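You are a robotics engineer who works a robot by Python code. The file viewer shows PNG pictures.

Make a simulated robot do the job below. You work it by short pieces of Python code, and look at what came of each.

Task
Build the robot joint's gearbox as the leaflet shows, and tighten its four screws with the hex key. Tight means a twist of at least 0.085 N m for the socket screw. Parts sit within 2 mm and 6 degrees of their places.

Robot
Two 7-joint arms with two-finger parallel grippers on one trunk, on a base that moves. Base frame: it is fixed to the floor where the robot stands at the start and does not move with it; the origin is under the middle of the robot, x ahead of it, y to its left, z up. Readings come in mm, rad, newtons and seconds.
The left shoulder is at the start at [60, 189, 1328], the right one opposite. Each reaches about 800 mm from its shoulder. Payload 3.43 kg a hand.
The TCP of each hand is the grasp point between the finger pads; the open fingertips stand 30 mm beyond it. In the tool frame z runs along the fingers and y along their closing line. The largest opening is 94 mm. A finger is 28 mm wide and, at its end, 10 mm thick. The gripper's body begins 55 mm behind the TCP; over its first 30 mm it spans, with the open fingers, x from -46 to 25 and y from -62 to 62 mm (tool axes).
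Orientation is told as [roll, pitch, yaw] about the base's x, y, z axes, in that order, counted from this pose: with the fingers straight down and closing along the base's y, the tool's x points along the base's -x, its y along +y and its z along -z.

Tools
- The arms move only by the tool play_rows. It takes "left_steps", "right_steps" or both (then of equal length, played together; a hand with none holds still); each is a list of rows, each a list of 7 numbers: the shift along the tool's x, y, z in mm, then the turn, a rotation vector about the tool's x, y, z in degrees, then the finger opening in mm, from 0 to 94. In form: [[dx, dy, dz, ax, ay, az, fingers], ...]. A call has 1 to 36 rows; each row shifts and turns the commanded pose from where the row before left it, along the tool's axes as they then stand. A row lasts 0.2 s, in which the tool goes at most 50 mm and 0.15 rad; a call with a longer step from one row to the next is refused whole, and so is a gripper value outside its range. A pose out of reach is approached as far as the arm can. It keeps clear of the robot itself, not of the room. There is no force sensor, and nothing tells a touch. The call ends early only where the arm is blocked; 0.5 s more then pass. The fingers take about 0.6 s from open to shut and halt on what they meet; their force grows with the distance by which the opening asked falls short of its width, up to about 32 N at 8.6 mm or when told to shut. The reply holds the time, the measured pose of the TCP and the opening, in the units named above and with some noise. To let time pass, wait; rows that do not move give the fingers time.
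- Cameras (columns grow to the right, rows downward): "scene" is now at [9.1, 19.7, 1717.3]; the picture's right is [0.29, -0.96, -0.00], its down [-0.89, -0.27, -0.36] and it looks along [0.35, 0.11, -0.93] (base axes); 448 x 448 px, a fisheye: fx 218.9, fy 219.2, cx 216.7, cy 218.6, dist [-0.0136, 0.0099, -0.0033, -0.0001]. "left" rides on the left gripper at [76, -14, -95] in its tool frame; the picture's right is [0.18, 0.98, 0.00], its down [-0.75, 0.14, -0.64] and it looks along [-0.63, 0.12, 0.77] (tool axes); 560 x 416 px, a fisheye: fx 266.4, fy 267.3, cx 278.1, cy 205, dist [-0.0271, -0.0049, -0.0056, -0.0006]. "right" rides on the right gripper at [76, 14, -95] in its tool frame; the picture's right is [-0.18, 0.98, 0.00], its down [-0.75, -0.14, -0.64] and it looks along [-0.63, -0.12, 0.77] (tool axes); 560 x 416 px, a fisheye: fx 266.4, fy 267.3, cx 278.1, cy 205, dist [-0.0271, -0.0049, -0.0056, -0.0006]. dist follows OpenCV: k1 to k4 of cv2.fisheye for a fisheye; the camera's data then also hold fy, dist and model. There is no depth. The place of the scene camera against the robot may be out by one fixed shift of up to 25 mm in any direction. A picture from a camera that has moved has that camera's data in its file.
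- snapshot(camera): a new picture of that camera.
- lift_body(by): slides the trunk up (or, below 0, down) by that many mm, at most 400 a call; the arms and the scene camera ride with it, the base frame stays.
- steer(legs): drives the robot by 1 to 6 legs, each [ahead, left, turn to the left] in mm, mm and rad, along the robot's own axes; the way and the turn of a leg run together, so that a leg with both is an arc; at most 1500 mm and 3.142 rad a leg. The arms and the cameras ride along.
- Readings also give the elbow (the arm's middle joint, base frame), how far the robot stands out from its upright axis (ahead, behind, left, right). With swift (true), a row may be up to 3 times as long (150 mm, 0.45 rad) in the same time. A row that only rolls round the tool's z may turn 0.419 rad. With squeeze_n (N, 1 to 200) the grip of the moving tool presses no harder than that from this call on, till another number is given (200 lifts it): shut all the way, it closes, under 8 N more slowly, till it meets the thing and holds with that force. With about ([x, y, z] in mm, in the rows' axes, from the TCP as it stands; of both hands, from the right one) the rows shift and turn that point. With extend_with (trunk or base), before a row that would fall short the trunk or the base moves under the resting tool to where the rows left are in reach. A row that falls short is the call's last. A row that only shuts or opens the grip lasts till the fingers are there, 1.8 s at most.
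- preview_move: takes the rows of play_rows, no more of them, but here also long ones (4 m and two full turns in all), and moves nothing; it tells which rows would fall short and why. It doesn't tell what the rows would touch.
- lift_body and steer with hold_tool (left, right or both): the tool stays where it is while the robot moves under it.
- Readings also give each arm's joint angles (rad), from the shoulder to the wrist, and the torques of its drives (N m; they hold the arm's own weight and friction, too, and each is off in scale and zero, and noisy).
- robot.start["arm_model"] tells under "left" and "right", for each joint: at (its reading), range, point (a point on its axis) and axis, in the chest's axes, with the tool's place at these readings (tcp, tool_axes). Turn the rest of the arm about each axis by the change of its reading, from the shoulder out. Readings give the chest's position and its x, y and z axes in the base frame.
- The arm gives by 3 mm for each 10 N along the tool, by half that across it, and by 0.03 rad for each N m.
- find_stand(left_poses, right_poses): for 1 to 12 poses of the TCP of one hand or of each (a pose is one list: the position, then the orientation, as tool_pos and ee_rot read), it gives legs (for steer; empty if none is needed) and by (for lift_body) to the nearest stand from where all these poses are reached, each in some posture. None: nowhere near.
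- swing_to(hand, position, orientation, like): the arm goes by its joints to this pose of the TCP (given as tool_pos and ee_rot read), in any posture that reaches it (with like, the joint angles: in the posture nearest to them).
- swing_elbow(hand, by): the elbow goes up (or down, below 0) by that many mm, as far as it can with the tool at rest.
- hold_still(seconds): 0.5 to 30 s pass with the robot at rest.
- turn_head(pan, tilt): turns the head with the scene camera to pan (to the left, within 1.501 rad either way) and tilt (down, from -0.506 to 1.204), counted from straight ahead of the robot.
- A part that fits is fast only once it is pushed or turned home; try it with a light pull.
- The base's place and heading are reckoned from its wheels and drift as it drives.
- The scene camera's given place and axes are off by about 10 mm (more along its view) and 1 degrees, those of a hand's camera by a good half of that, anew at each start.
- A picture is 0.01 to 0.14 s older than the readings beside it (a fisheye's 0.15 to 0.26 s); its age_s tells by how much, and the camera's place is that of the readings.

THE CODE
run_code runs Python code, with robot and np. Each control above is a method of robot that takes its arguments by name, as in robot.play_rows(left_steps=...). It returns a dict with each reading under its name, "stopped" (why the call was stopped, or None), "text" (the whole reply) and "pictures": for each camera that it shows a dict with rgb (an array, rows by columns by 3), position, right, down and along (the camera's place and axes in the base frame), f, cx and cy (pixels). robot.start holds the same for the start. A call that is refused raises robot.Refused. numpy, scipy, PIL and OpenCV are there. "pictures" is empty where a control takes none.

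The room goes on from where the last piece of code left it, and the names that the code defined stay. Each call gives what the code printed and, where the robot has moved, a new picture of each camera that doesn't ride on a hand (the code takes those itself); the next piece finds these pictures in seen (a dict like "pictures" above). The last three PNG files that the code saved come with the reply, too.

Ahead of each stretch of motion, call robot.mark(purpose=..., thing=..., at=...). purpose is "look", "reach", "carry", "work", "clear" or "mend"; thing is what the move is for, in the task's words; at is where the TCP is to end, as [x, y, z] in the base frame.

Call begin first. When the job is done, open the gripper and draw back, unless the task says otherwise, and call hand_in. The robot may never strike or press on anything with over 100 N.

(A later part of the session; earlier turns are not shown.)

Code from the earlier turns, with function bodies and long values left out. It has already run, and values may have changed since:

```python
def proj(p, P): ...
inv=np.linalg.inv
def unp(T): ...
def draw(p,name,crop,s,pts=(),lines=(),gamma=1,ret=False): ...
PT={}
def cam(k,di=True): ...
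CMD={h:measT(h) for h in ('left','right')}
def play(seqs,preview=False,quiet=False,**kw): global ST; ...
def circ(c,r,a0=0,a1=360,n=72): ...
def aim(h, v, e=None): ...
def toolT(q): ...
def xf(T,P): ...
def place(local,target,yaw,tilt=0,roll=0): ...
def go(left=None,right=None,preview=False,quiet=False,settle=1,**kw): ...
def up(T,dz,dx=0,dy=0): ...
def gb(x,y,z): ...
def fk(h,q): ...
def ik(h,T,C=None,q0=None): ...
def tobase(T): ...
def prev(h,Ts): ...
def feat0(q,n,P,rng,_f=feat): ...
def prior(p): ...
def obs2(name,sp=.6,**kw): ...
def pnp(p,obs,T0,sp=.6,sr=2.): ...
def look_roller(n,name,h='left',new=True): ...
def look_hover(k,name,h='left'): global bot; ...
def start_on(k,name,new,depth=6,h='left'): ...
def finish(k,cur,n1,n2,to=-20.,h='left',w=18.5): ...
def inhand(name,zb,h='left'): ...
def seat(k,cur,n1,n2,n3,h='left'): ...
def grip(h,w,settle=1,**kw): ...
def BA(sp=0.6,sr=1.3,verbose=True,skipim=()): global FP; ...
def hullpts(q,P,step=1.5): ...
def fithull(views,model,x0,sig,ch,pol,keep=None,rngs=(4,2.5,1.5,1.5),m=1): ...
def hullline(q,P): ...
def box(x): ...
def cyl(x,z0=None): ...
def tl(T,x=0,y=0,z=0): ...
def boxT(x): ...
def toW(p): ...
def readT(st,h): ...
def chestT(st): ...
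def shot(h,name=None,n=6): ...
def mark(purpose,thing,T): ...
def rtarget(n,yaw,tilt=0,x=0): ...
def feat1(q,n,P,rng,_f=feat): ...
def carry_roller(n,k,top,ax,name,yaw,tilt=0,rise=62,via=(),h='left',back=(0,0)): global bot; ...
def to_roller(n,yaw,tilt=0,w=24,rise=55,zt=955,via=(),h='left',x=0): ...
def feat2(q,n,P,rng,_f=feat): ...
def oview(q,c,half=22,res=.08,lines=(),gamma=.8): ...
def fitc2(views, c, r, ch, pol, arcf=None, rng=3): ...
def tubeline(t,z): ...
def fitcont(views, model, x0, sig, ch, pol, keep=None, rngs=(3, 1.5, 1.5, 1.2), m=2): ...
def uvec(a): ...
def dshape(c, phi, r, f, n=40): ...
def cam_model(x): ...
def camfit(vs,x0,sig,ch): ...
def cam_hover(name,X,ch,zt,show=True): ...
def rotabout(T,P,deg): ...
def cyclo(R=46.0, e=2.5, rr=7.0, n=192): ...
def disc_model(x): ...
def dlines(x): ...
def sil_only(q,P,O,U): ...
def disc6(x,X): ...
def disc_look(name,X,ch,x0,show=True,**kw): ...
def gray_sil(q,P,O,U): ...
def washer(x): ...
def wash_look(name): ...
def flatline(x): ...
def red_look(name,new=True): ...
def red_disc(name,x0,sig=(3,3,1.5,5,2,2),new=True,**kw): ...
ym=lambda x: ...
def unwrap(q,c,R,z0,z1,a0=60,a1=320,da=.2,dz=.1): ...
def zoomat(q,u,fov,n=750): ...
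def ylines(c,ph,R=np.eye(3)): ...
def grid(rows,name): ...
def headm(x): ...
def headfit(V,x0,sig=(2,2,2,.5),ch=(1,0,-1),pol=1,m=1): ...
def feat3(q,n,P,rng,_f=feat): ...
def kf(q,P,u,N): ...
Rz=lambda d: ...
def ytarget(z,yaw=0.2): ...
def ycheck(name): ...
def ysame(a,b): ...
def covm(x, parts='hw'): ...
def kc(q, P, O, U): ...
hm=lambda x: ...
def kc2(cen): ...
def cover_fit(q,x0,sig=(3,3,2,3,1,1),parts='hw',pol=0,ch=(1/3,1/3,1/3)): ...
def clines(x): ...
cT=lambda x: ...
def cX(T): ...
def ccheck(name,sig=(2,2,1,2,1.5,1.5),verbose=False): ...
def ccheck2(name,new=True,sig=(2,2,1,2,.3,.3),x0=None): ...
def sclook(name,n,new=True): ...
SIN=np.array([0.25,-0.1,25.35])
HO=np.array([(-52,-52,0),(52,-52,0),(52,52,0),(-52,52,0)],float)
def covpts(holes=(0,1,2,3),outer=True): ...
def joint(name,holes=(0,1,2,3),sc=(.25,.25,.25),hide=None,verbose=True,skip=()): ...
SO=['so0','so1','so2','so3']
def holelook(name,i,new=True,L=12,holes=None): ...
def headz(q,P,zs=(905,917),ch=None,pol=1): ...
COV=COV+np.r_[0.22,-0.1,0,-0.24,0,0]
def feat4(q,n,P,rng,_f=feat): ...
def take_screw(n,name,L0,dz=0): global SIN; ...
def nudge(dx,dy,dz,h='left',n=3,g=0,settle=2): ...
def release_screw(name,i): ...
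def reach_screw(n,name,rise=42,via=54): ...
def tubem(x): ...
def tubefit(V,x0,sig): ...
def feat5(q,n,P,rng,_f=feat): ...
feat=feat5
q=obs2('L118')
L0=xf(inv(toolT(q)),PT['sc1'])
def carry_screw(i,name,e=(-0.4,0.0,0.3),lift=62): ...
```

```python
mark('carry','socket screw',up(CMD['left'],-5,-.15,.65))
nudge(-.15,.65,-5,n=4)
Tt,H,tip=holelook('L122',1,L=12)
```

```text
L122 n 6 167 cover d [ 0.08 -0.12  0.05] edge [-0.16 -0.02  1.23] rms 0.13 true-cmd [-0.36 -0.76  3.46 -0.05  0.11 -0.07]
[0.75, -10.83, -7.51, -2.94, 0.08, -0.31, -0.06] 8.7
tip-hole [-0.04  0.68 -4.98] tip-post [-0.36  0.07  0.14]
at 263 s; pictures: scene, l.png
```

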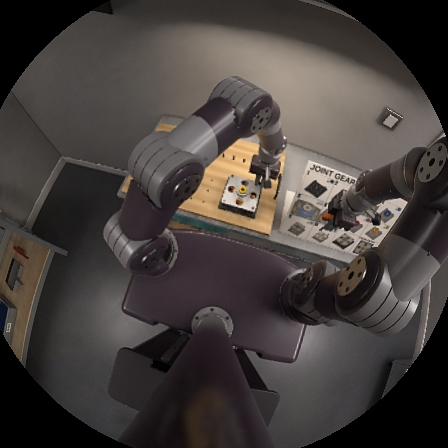

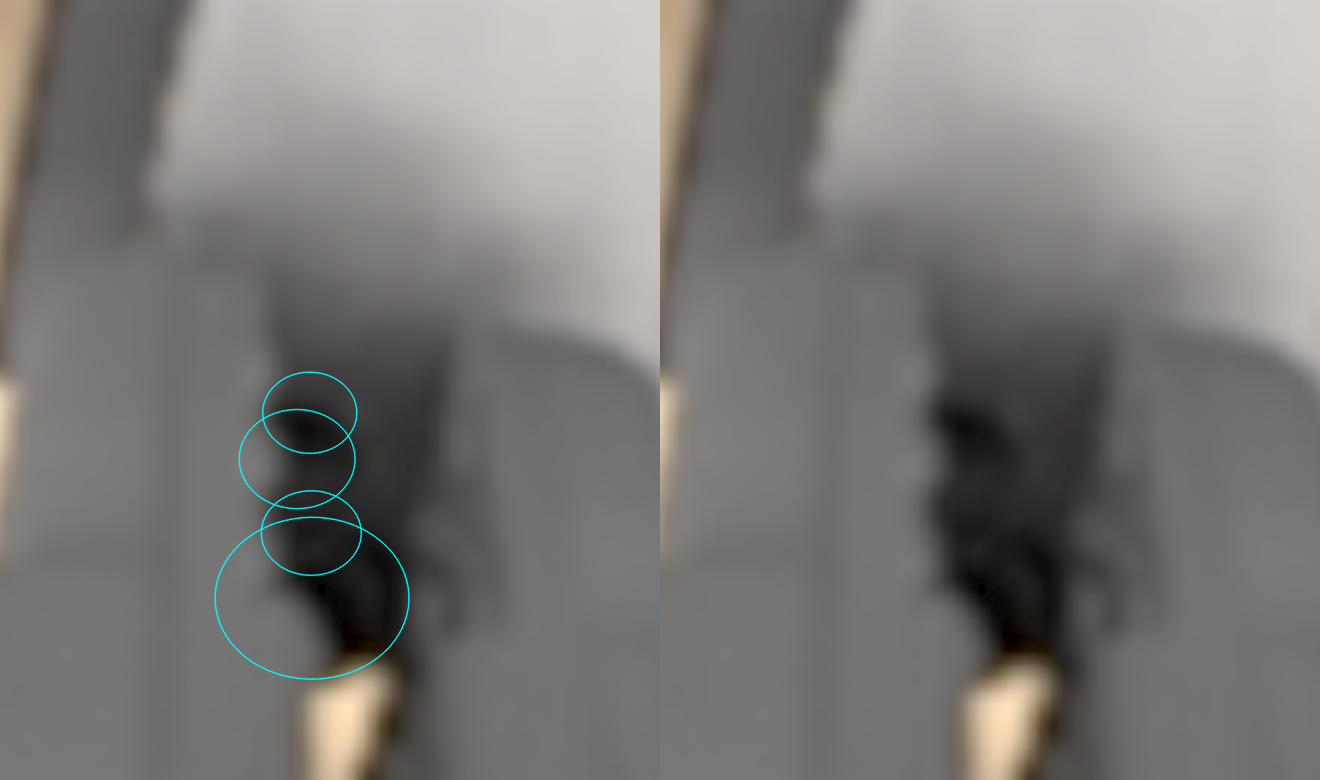

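```python
mark('carry','socket screw',up(CMD['left'],3.4,.5,-.1))
T0=CMD['left']; T=up(T0,3.4,.5,-.1)
play({'left':[(up(T0,3.0,.2,0),0),(T,0),(T,0),(T,0)]},quiet=True)
Tt,H,tip=holelook('L123',1,L=12)
```

```text
L123 n 6 167 cover d [ 0.04 -0.04  0.14] edge [-0.17 -0.    1.23] rms 0.12 true-cmd [ 0.13 -0.55  0.03 -0.1   0.04 -0.04]
[0.18, -13.71, -8.65, -3.12, 0.03, -0.12, 0.01] 8.6
tip-hole [ 0.85  0.66 -5.02] tip-post [0.58 0.21 0.1 ]
at 264 s; pictures: scene, l.png
```

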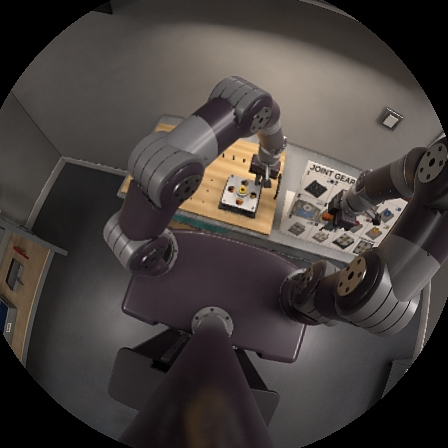

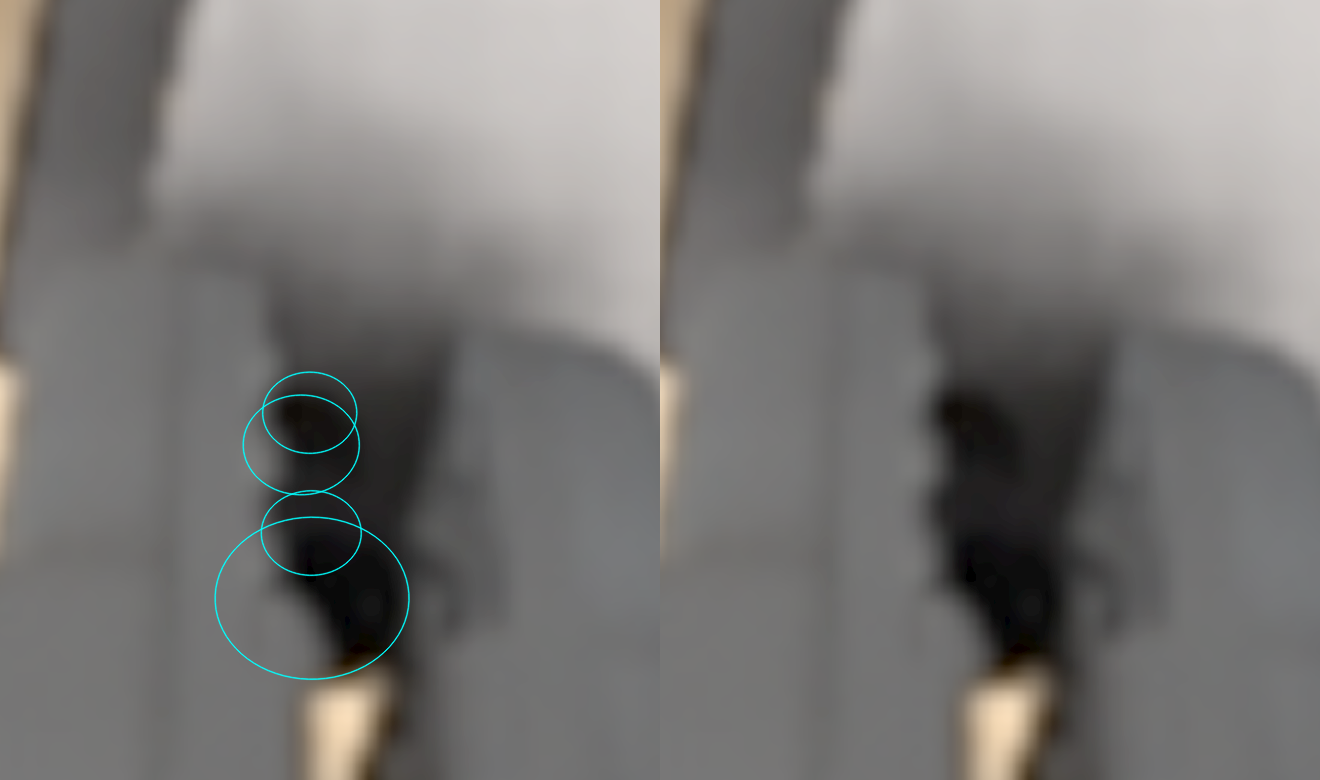

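```python
def enh(k,crop=(272,150,302,186),s=14,hi=130):
    im=draw(cam(k),'l.png',crop,s,ret=True).astype(float); return (255*np.clip(im/hi,0,1)**.6).astype(np.uint8)
grid([[enh(k) for k in ('L120','L121','L122','L123')],[enh(k) for k in ('L102','L103','L104','L107')],[enh(k) for k in ('L113','L114','L115','L116')]],'y.png')
```

```text
at 264 s; pictures: y.png
```

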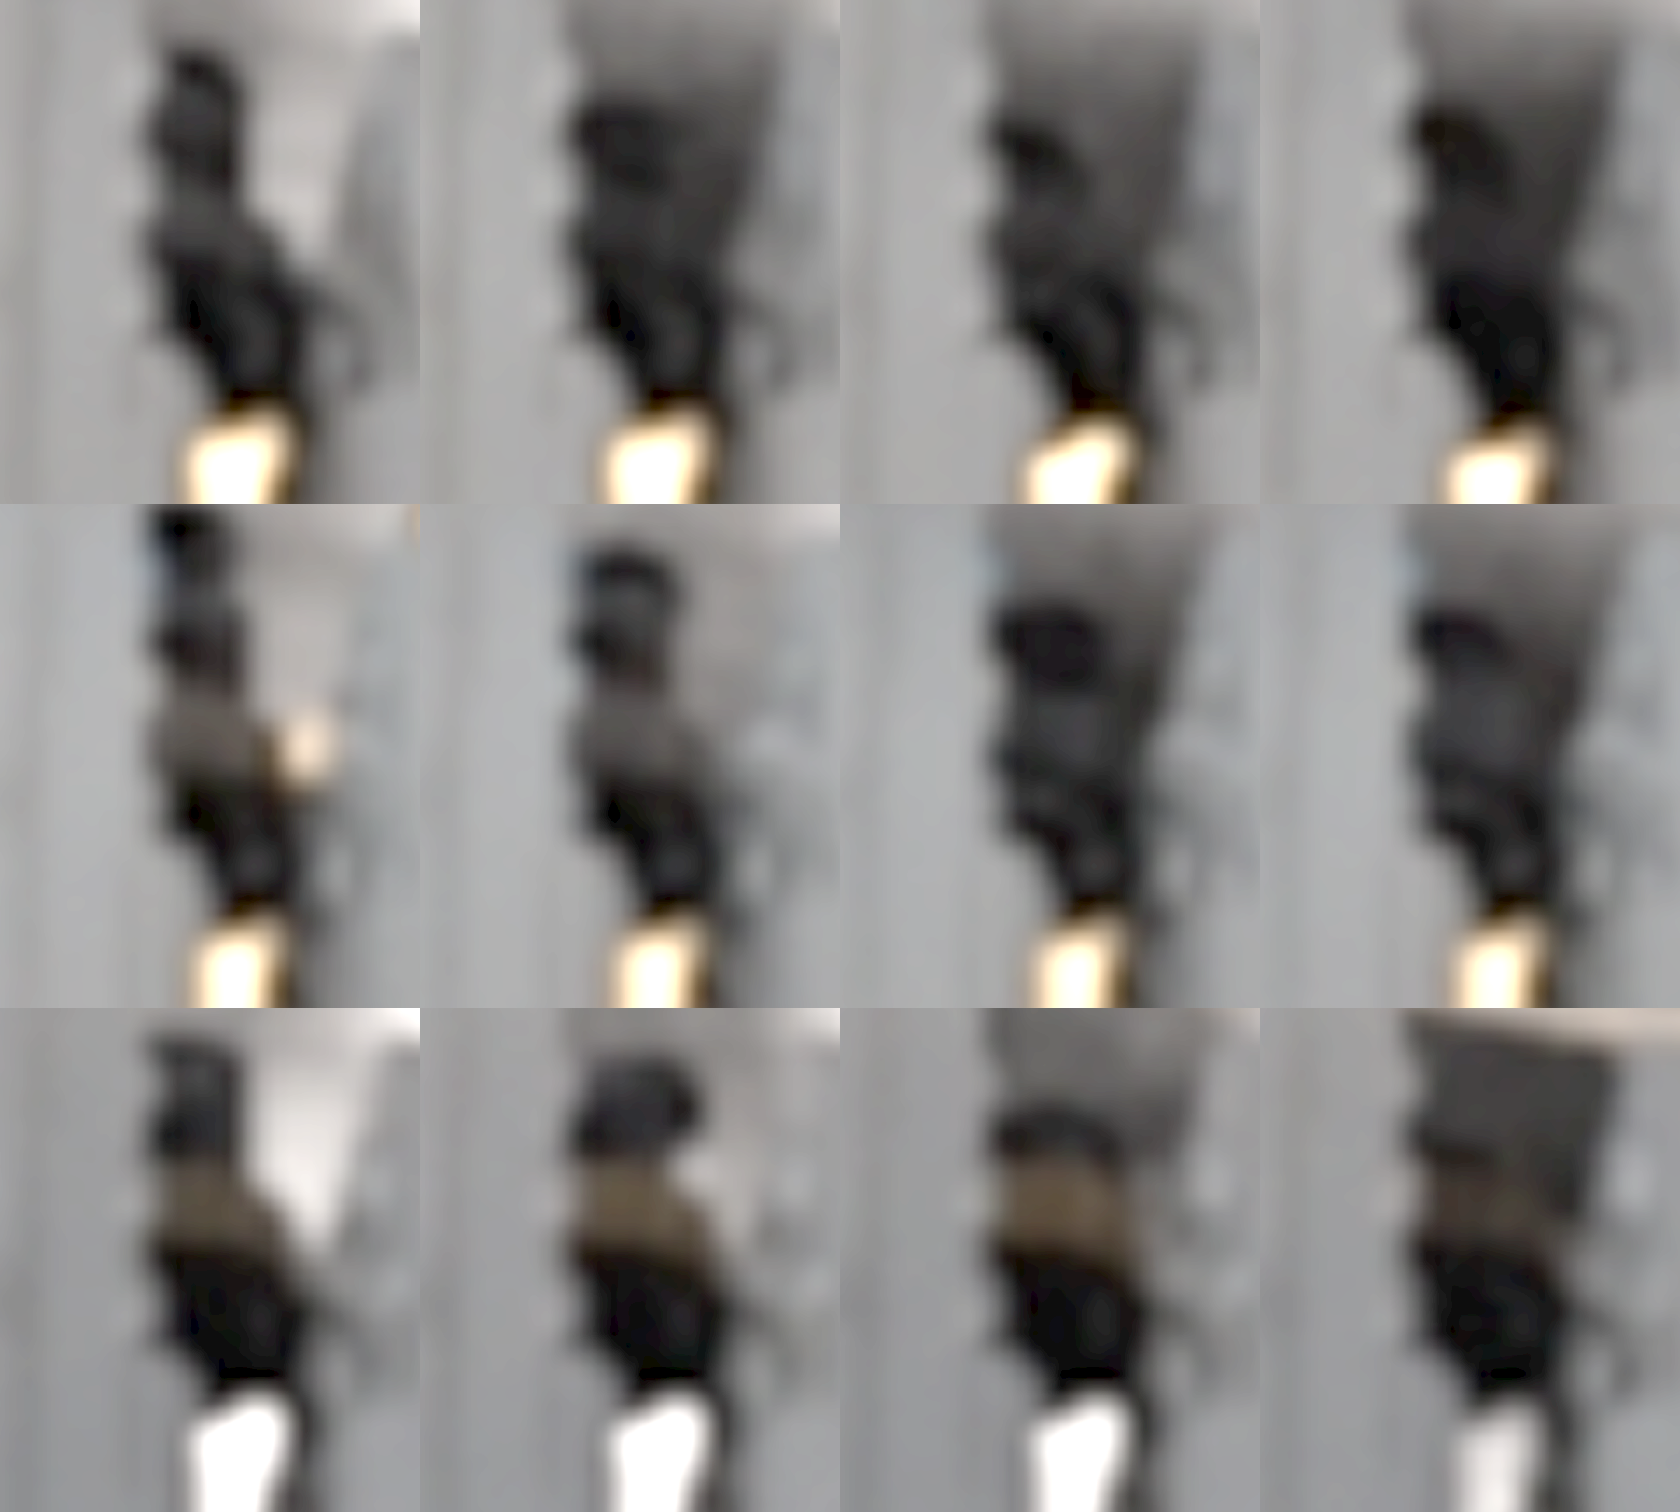

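```python
SIN[2]-=1.2
mark('carry','socket screw',up(CMD['left'],.6,-.55,-.35))
nudge(-.55,-.35,.6,n=1)
Tt,H,tip=holelook('L124',1,L=13.7)
```

```text
L124 n 6 168 cover d [ 0.05 -0.06  0.13] edge [-0.16  0.01  1.22] rms 0.13 true-cmd [ 0.34 -0.3   0.61 -0.09  0.1  -0.06]
[0.21, -13.1, -8.98, -3.3, 0.1, -0.02, -0.02] 8.6
tip-hole [ 0.56  0.57 -4.33] tip-post [0.28 0.09 0.79]
at 264 s; pictures: scene, l.png
```

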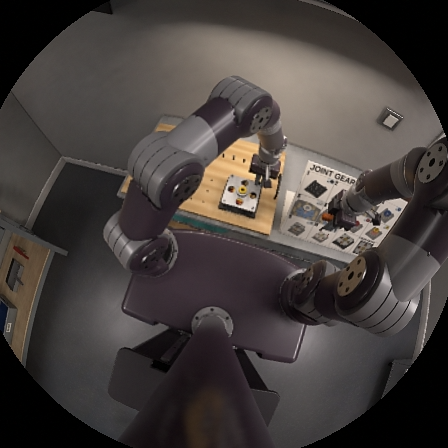

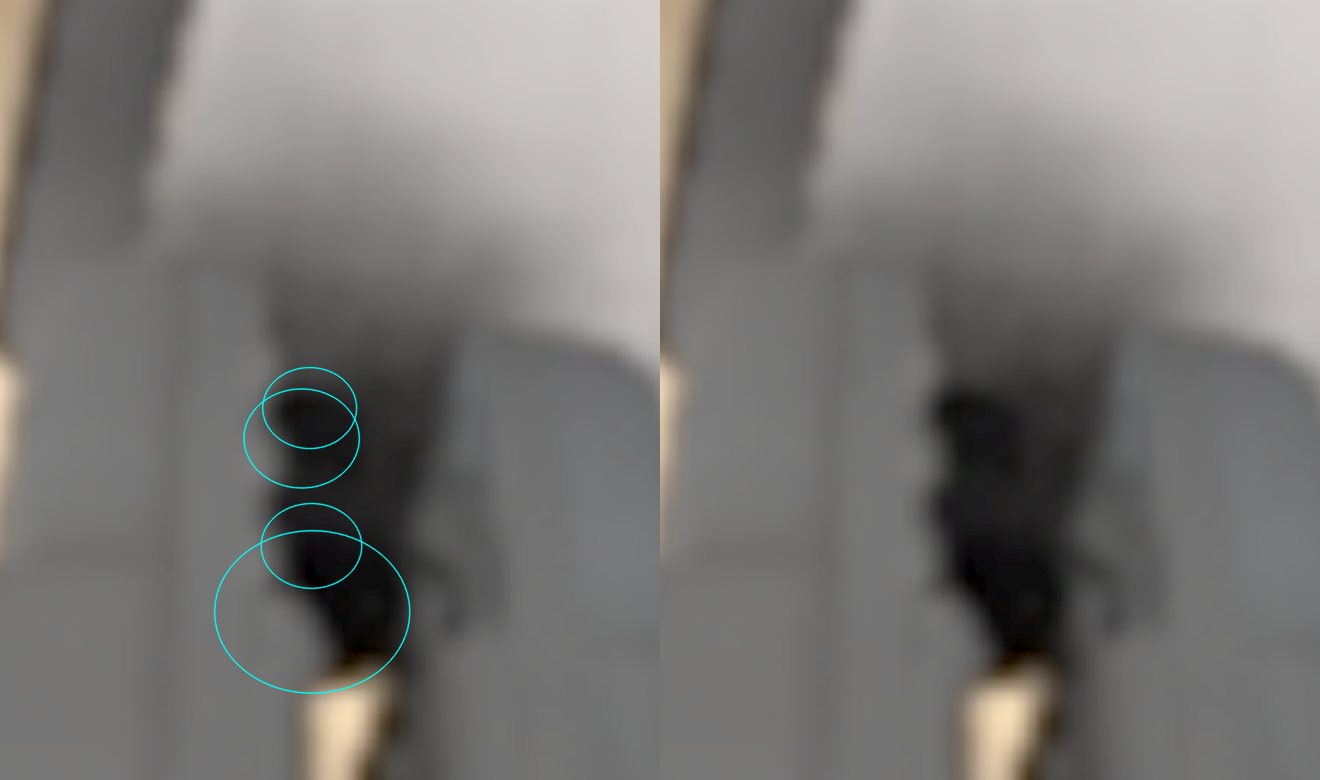

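```python
mark('carry','socket screw',up(CMD['left'],-2.2))
nudge(0,0,-2.2)
Tt,H,tip=holelook('L125',1,L=13.7)
```

```text
L125 n 6 166 cover d [ 0.12 -0.1   0.17] edge [-0.18 -0.02  1.24] rms 0.13 true-cmd [-0.42 -0.47 -0.05 -0.08  0.08 -0.02]
[0.32, -13.75, -8.97, -3.18, 0.12, -0.11, -0.03] 8.6
tip-hole [-0.32  0.44 -7.19] tip-post [-0.49 -0.05 -2.07]
at 265 s; pictures: scene, l.png
```

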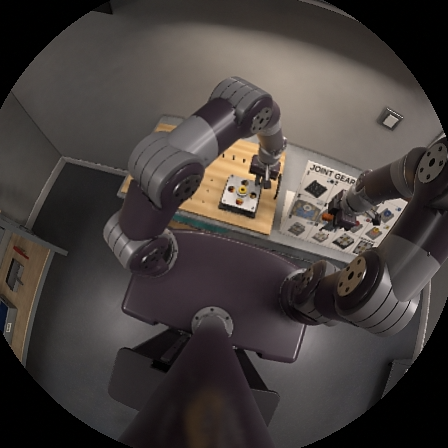

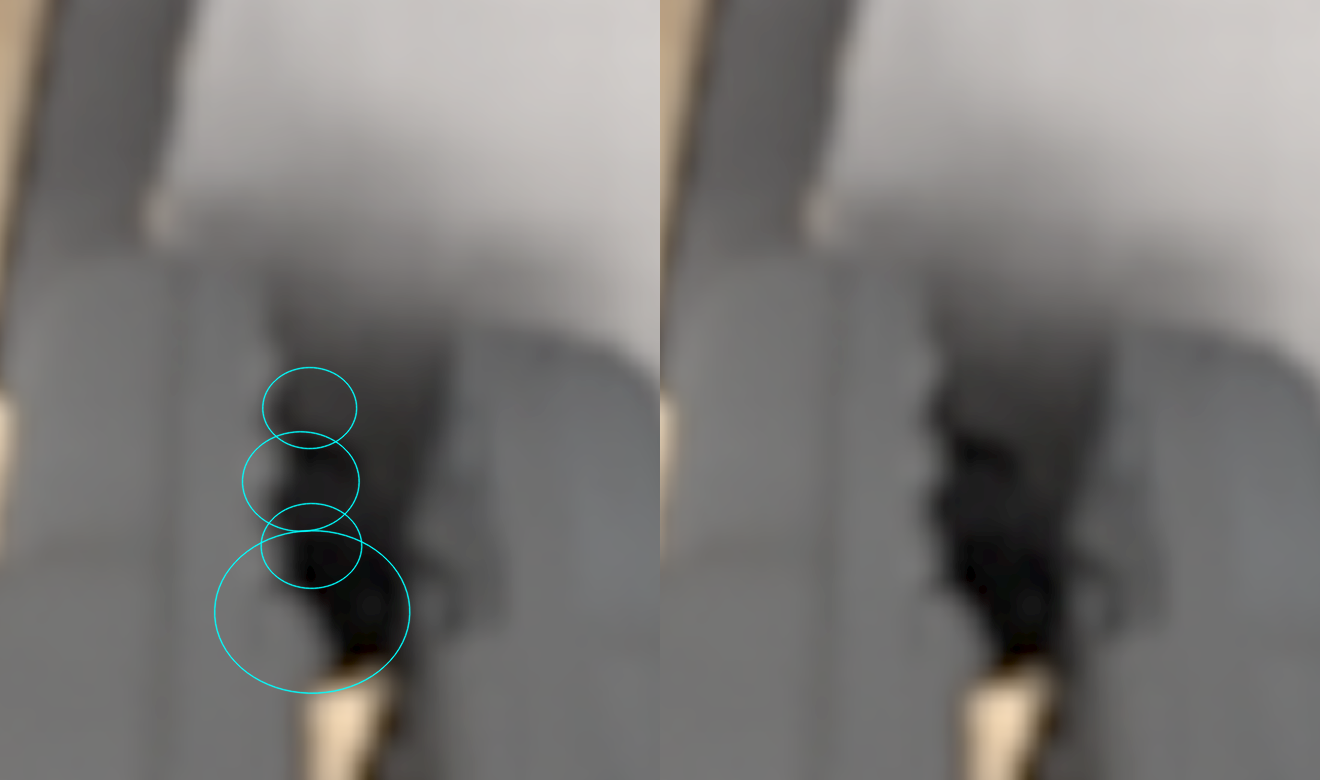

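```python
mark('carry','socket screw',up(CMD['left'],-2.6,.2,0))
nudge(.2,0,-2.6,n=2,settle=1)
release_screw('L126',1)
```

```text
L126 n 6 165 cover d [ 0.11 -0.05  0.14] edge [-0.18 -0.02  1.24] rms 0.12 true-cmd [-0.55 -0.53  0.89 -0.08  0.04 -0.01]
[(0.24, np.float64(912.52)), (0.23, np.float64(912.52)), (0.17, np.float64(912.57)), (0.18, np.float64(912.57))]
at 267 s; pictures: scene, l2.png
```

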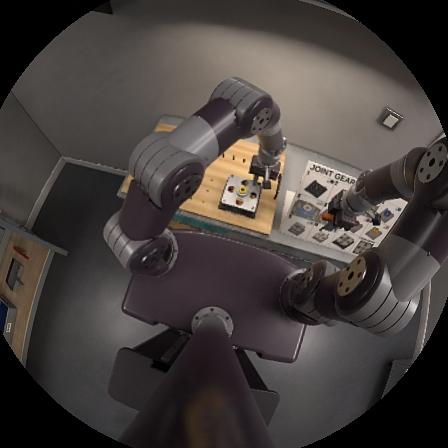

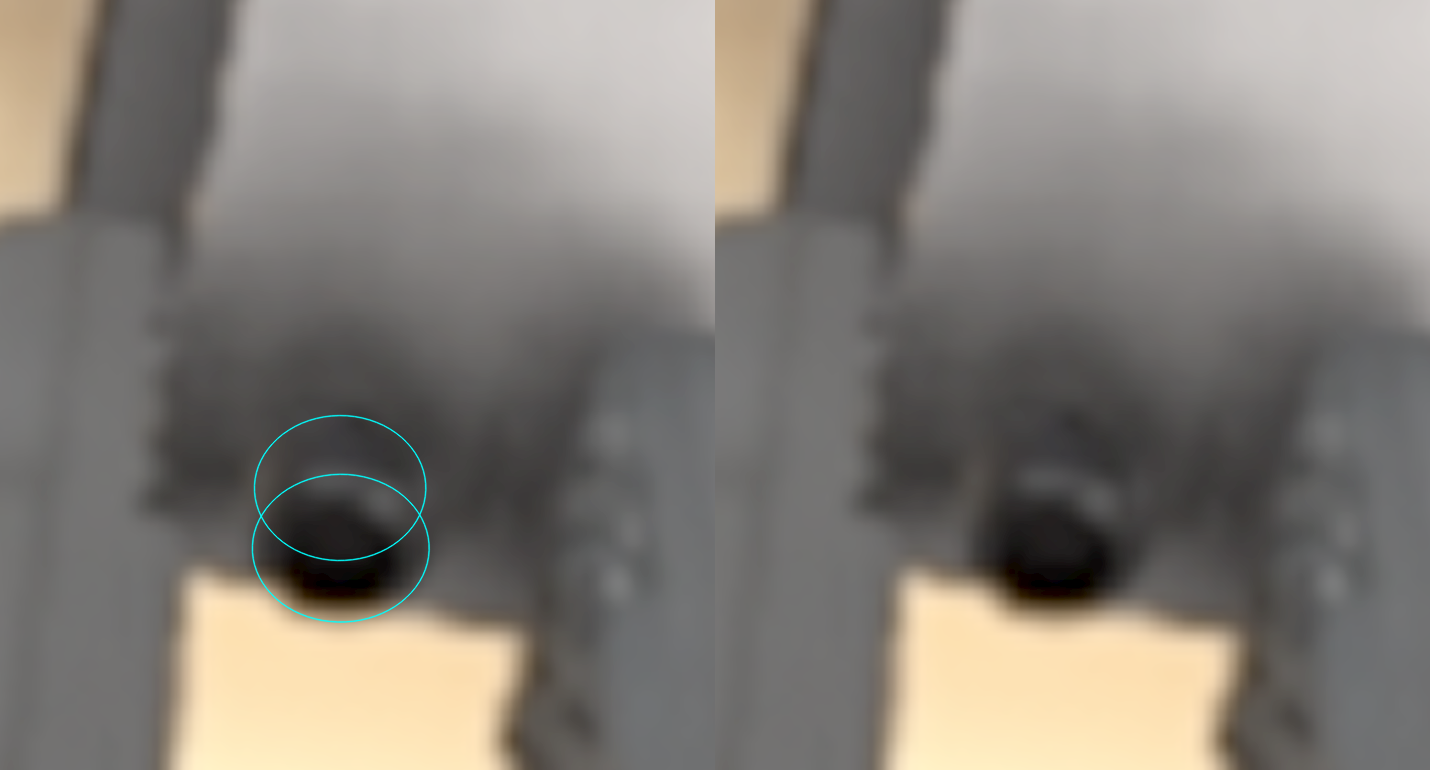

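```python
COV=COV+np.r_[0.08,-0.06,0,0.13,0,0]
L0=reach_screw('sc2','L127',rise=28,via=38)
assert np.abs(L0[:2]).max()<2.2 and 24.5<L0[2]<27.5
take_screw('sc2','L128',L0,dz=max(0,L0[2]-26.2))
PT['tb2']=np.r_[PT['sc2'][:2],873.6]
Tt,H,tip=carry_screw(3,'L129',e=(-0.4,-0.3,0.3),lift=68)
```

```text
left 12 rows t 269.8 cmd [763.12  15.42 905.5    0.08  -0.08   0.  ] err [ 0.29  0.2  -1.51 -0.23  0.09 -0.19] w 23.0
L127 DI [-1.37  1.63 -0.53 -0.37  3.3  -1.45] {'tube': [0.1, -0.1], 'sc2': [-0.1, 0.2], 'tb3': [0.0, -0.1], 'tb0': [-0.2, 0.1], 'tb1': [0.2, -0.0]}
true-cmd [ 1.37 -0.5   0.   -0.04  0.08 -0.1 ] in tool [ 1.28  0.7  25.8 ]
left 4 rows t 271.6 cmd [763.12  15.98 905.5    0.08  -0.08   0.  ] err [ 0.45  0.15 -1.38 -0.24 -0.05 -0.15] w 9.1
L128 DI [-0.91  1.21 -0.6  -0.85  3.09 -2.14] {'tube': [0.2, -0.0], 'tb3': [-0.0, 0.0], 'tb0': [-0.2, 0.1], 'tb1': [0.1, -0.0]}
SIN [ 1.   -0.18 25.74] 9.1
left 16 rows t 275.0 cmd [542.64  -5.65 950.14   0.08  -0.08  -0.05] err [-0.88 -0.1  -0.35 -0.27 -0.01 -0.04] w 9.0
L129 n 7 100 cover d [ 0.03  0.02 -0.01] edge [-0.07  0.    1.09] rms 0.13 true-cmd [-0.42  0.23  0.68 -0.12  0.08 -0.  ]
[0.29, -9.41, -6.72, -1.21, 0.1, -0.12, -0.01] 9.0
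tip-hole [-0.14  0.34  3.35] tip-post [0.11 0.68 8.55]
at 275 s; pictures: scene, l.png
```

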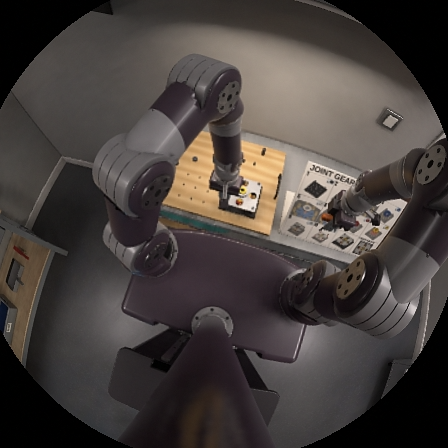

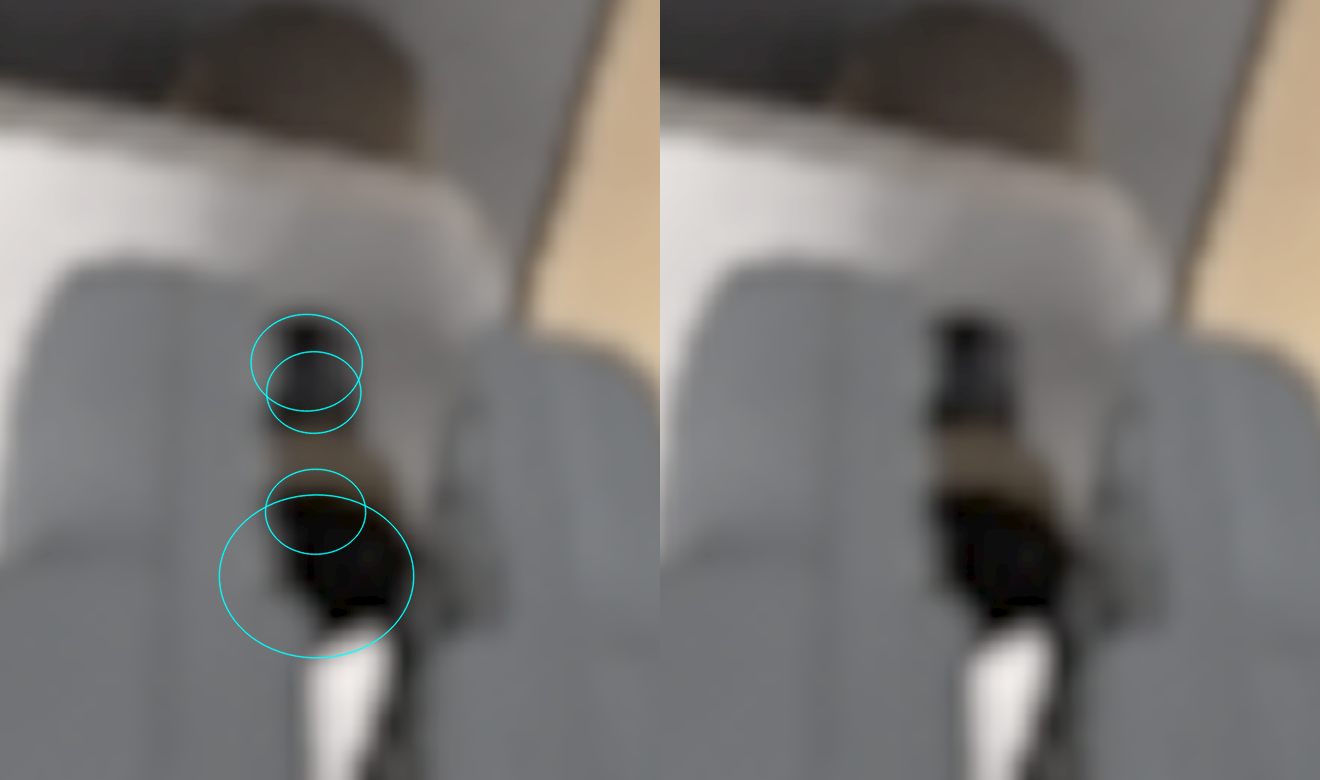

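```python
mark('carry','socket screw',up(CMD['left'],-5.2,-.6,0))
nudge(-.6,0,-5.2)
Tt,H,tip=holelook('L130',3,L=13.7)
```

```text
L130 n 7 93 cover d [-0.01  0.04 -0.01] edge [-0.07  0.    1.04] rms 0.15 true-cmd [-0.13 -0.54  0.3  -0.12  0.07 -0.01]
[0.43, -9.58, -6.61, -1.38, 0.11, -0.08, -0.03] 9.0
tip-hole [-0.43 -0.46 -3.93] tip-post [-0.21 -0.11  1.27]
at 276 s; pictures: scene, l.png
```

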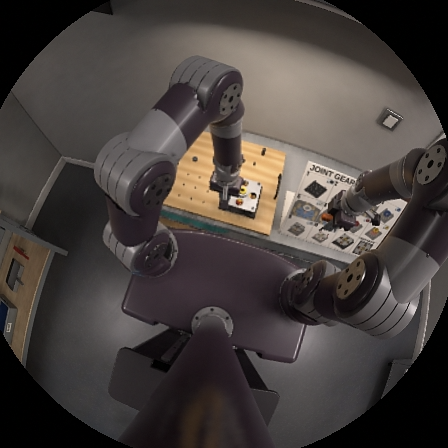

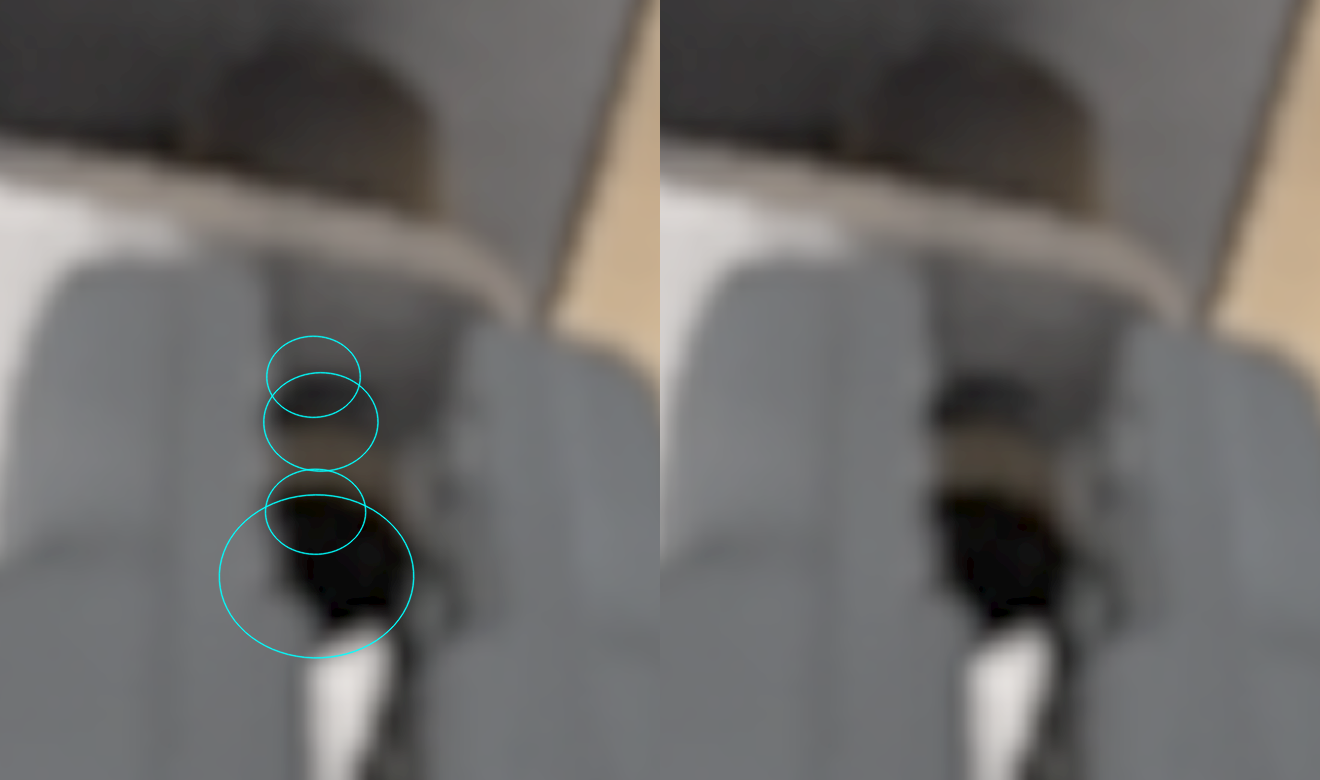

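```python
mark('carry','socket screw',up(CMD['left'],-3.6,.2,.1))
nudge(.2,.1,-3.6)
Tt,H,tip=holelook('L131',3,L=13.7)
```

```text
L131 n 7 93 cover d [-0.    0.05 -0.  ] edge [-0.05  0.    1.05] rms 0.14 true-cmd [-0.1  -0.02  1.88 -0.1   0.15 -0.01]
[0.47, -8.47, -5.69, -1.25, 0.14, -0.18, -0.06] 9.0
tip-hole [-0.14  0.15 -5.95] tip-post [ 0.08  0.51 -0.75]
at 277 s; pictures: scene, l.png
```

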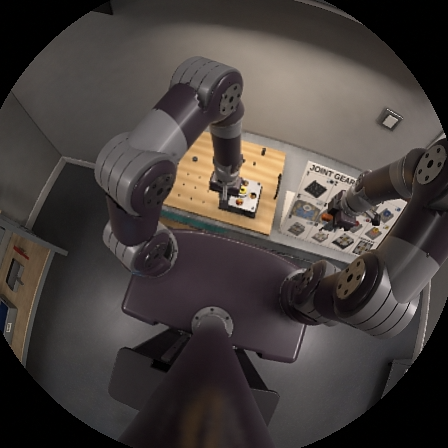

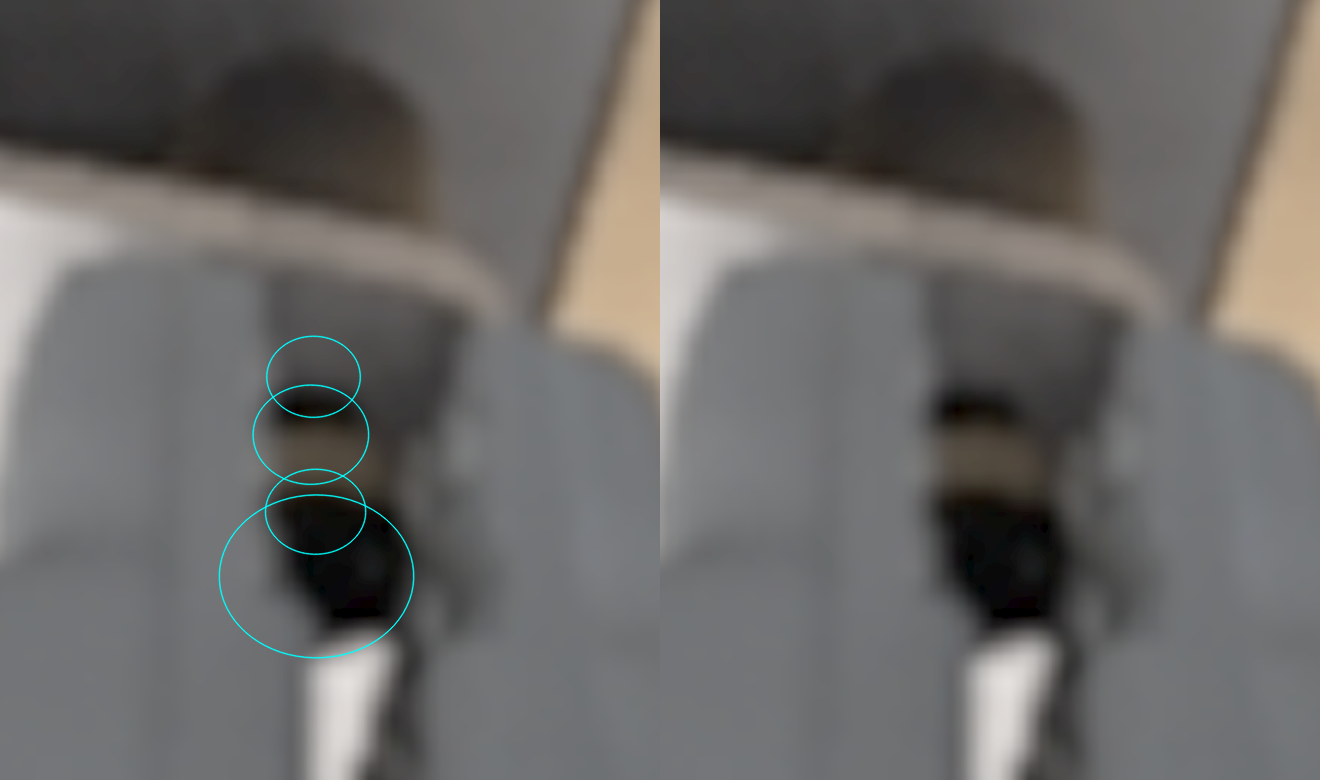

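```python
T0=CMD['left']; T=up(T0,0.0,0,-.6)
mark('carry','socket screw',T)
play({'left':[(up(T0,1.6,0,-.3),0),(up(T0,1.6,0,-.6),0),(up(T0,1.0,0,-.6),0),(T,0),(T,0),(T,0)]},quiet=True)
Tt,H,tip=holelook('L132',3,L=13.7)
```

```text
L132 n 7 92 cover d [ 0.01 -0.01  0.02] edge [-0.06 -0.    1.04] rms 0.14 true-cmd [-0.35 -0.07  1.25 -0.11  0.09  0.02]
[0.84, -8.25, -6.51, -1.82, 0.07, -0.2, 0.01] 9.0
tip-hole [-0.42 -0.39 -6.58] tip-post [-0.21 -0.11 -1.37]
at 279 s; pictures: scene, l.png
```

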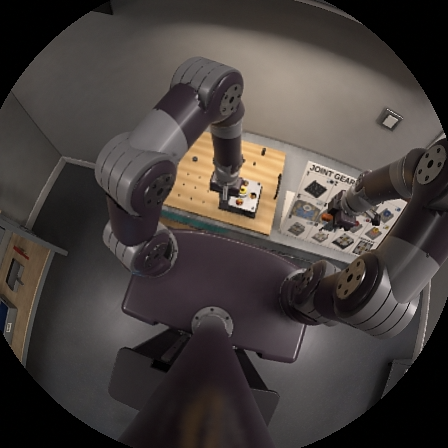

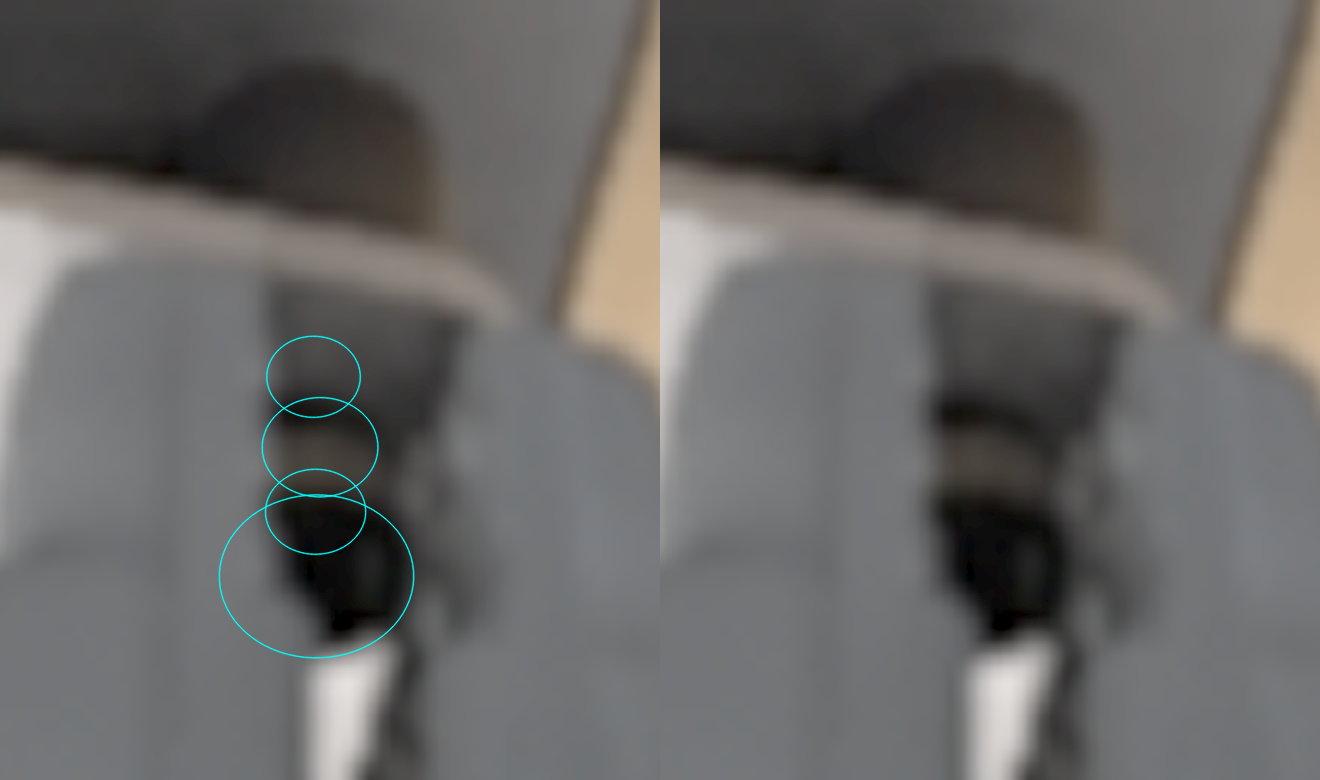

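```python
SIN[2]-=0.6
T0=up(CMD['left'],0,.2,0)
mark('work','socket screw',T0)
seq=[(up(T0,-0.05*k,.8*np.cos(a),.8*np.sin(a)),0) for k,a in enumerate(np.radians(np.arange(0,361,60)))]+[(up(T0,-.6),0)]*3
play({'left':seq},quiet=True,squeeze_n=24)
Tt,H,tip=holelook('L133',3,L=13.7)
```

```text
L133 n 7 91 cover d [ 0.05  0.02 -0.05] edge [-0.05  0.    1.02] rms 0.15 true-cmd [-0.57 -0.03  1.76 -0.06  0.35 -0.09]
[0.06, -7.56, -5.12, -1.0, 0.16, -0.18, -0.03] 8.5
tip-hole [-0.34 -0.52 -6.07] tip-post [-0.03 -0.15 -0.87]
at 281 s; pictures: scene, l.png
```

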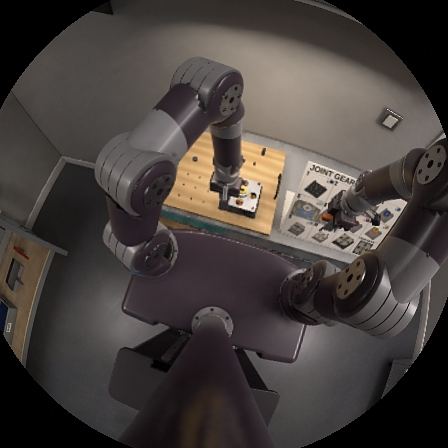

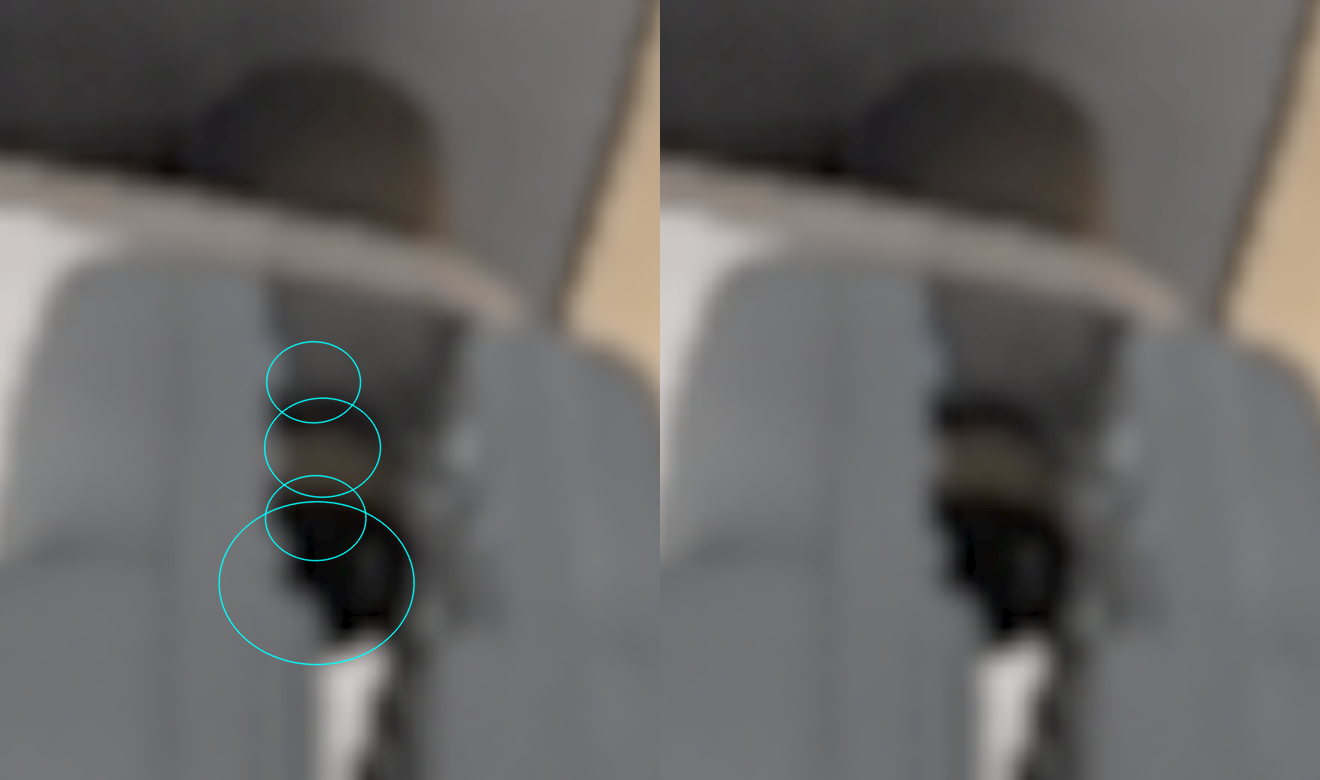

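```python
T=up(CMD['left'],1.5); mark('mend','socket screw',T)
play({'left':[(T,0),(T,0),(T,18),(T,18),(T,18)]},quiet=True)
shot('left','L134',12); q,C=joint('L134',holes=[]); P=PT['so3']
print(headz(q,P,zs=(909,921)))
ls=[circ(np.r_[P[:2],z],4.7) for z in (912.5,917.8)]+[circ(xf(C,HO[3]),3)]
a=draw(q,'l.png',(255,125,320,195),11,lines=ls,gamma=.6,ret=True); b=draw(q,'l.png',(255,125,320,195),11,gamma=.6,ret=True); grid([[a,b]],'l2.png')
```

```text
L134 n 7 93 cover d [ 0.05 -0.03  0.02] edge [-0.07 -0.    1.03] rms 0.14 true-cmd [ 0.01  0.41 -0.27 -0.1   0.21 -0.09]
[(0.1, np.float64(909.17)), (0.29, np.float64(913.27)), (0.17, np.float64(913.41)), (0.25, np.float64(913.59)), (0.32, np.float64(916.06)), (0.19, np.float64(919.25))]
at 282 s; pictures: scene, l2.png
```

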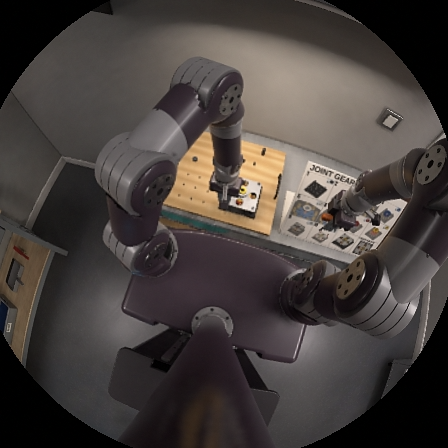

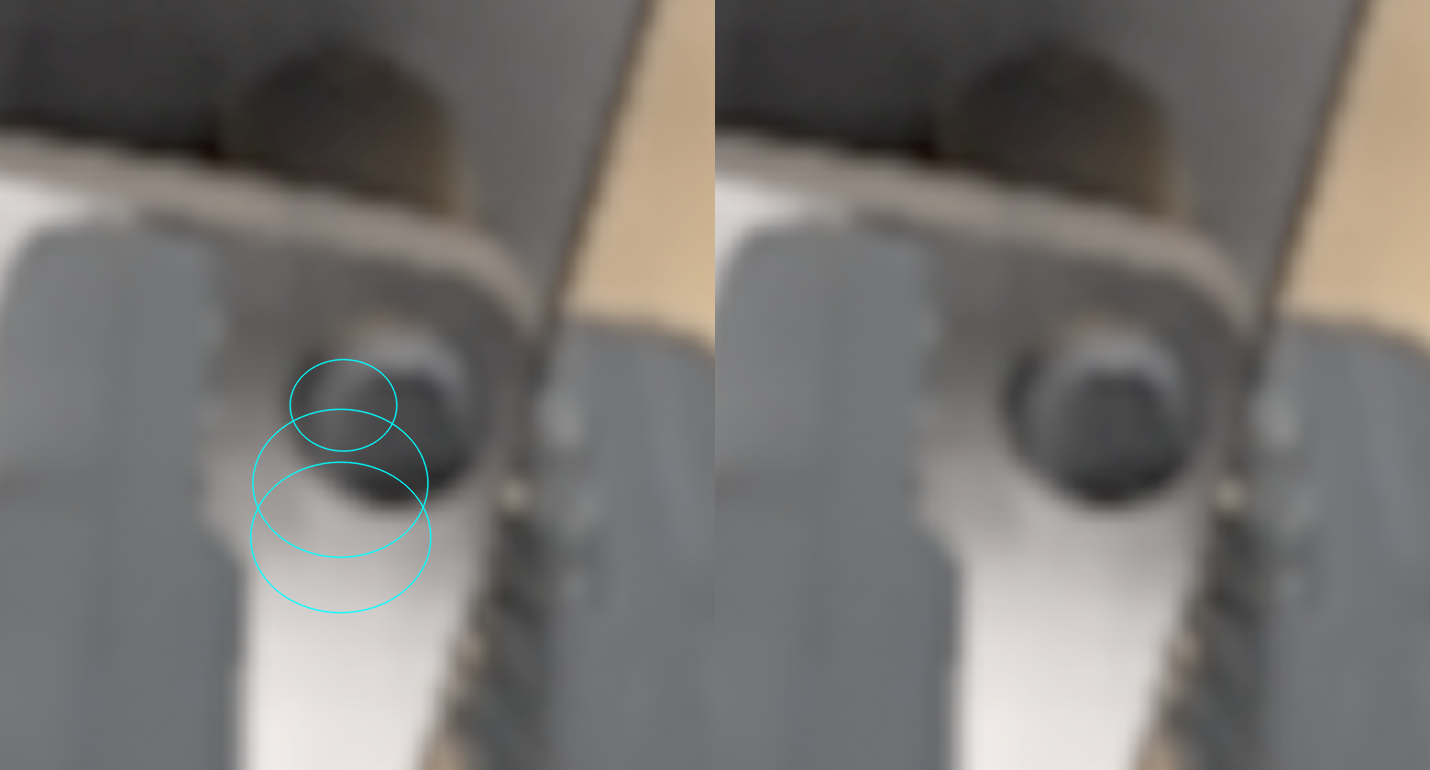

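```python
shot('left','L135',30); q,C=joint('L135',holes=[]); Tt=toolT(q); H=xf(C,HO[3]); print(H,q['position']-H,xf(inv(Tt),H))
def enh2(q,crop,s,lo,hi,lines=()):
    p=dict(q); p['rgb']=(255*np.clip((q['rgb'].astype(float)-lo)/(hi-lo),0,1)).astype(np.uint8); return draw(p,'l.png',crop,s,lines=lines,ret=True)
a=enh2(q,(274,148,306,178),26,0,110); b=enh2(q,(274,148,306,178),26,0,110,[circ(H,3.1)]); grid([[a,b]],'l.png')
shot('right','R10',10); draw(cam('R10'),'r.png',(0,0,560,416),2,pts=[H],gamma=.8)
```

```text
L135 n 7 93 cover d [ 0.06 -0.02  0.01] edge [-0.07  0.    1.03] rms 0.14 true-cmd [ 0.01  0.4  -0.27 -0.1   0.21 -0.09]
[541.37  -5.97 903.73] [-82.54 -18.37 142.08] [ 1.17 -0.14 38.24]
at 282 s; pictures: l.png, r.png
```

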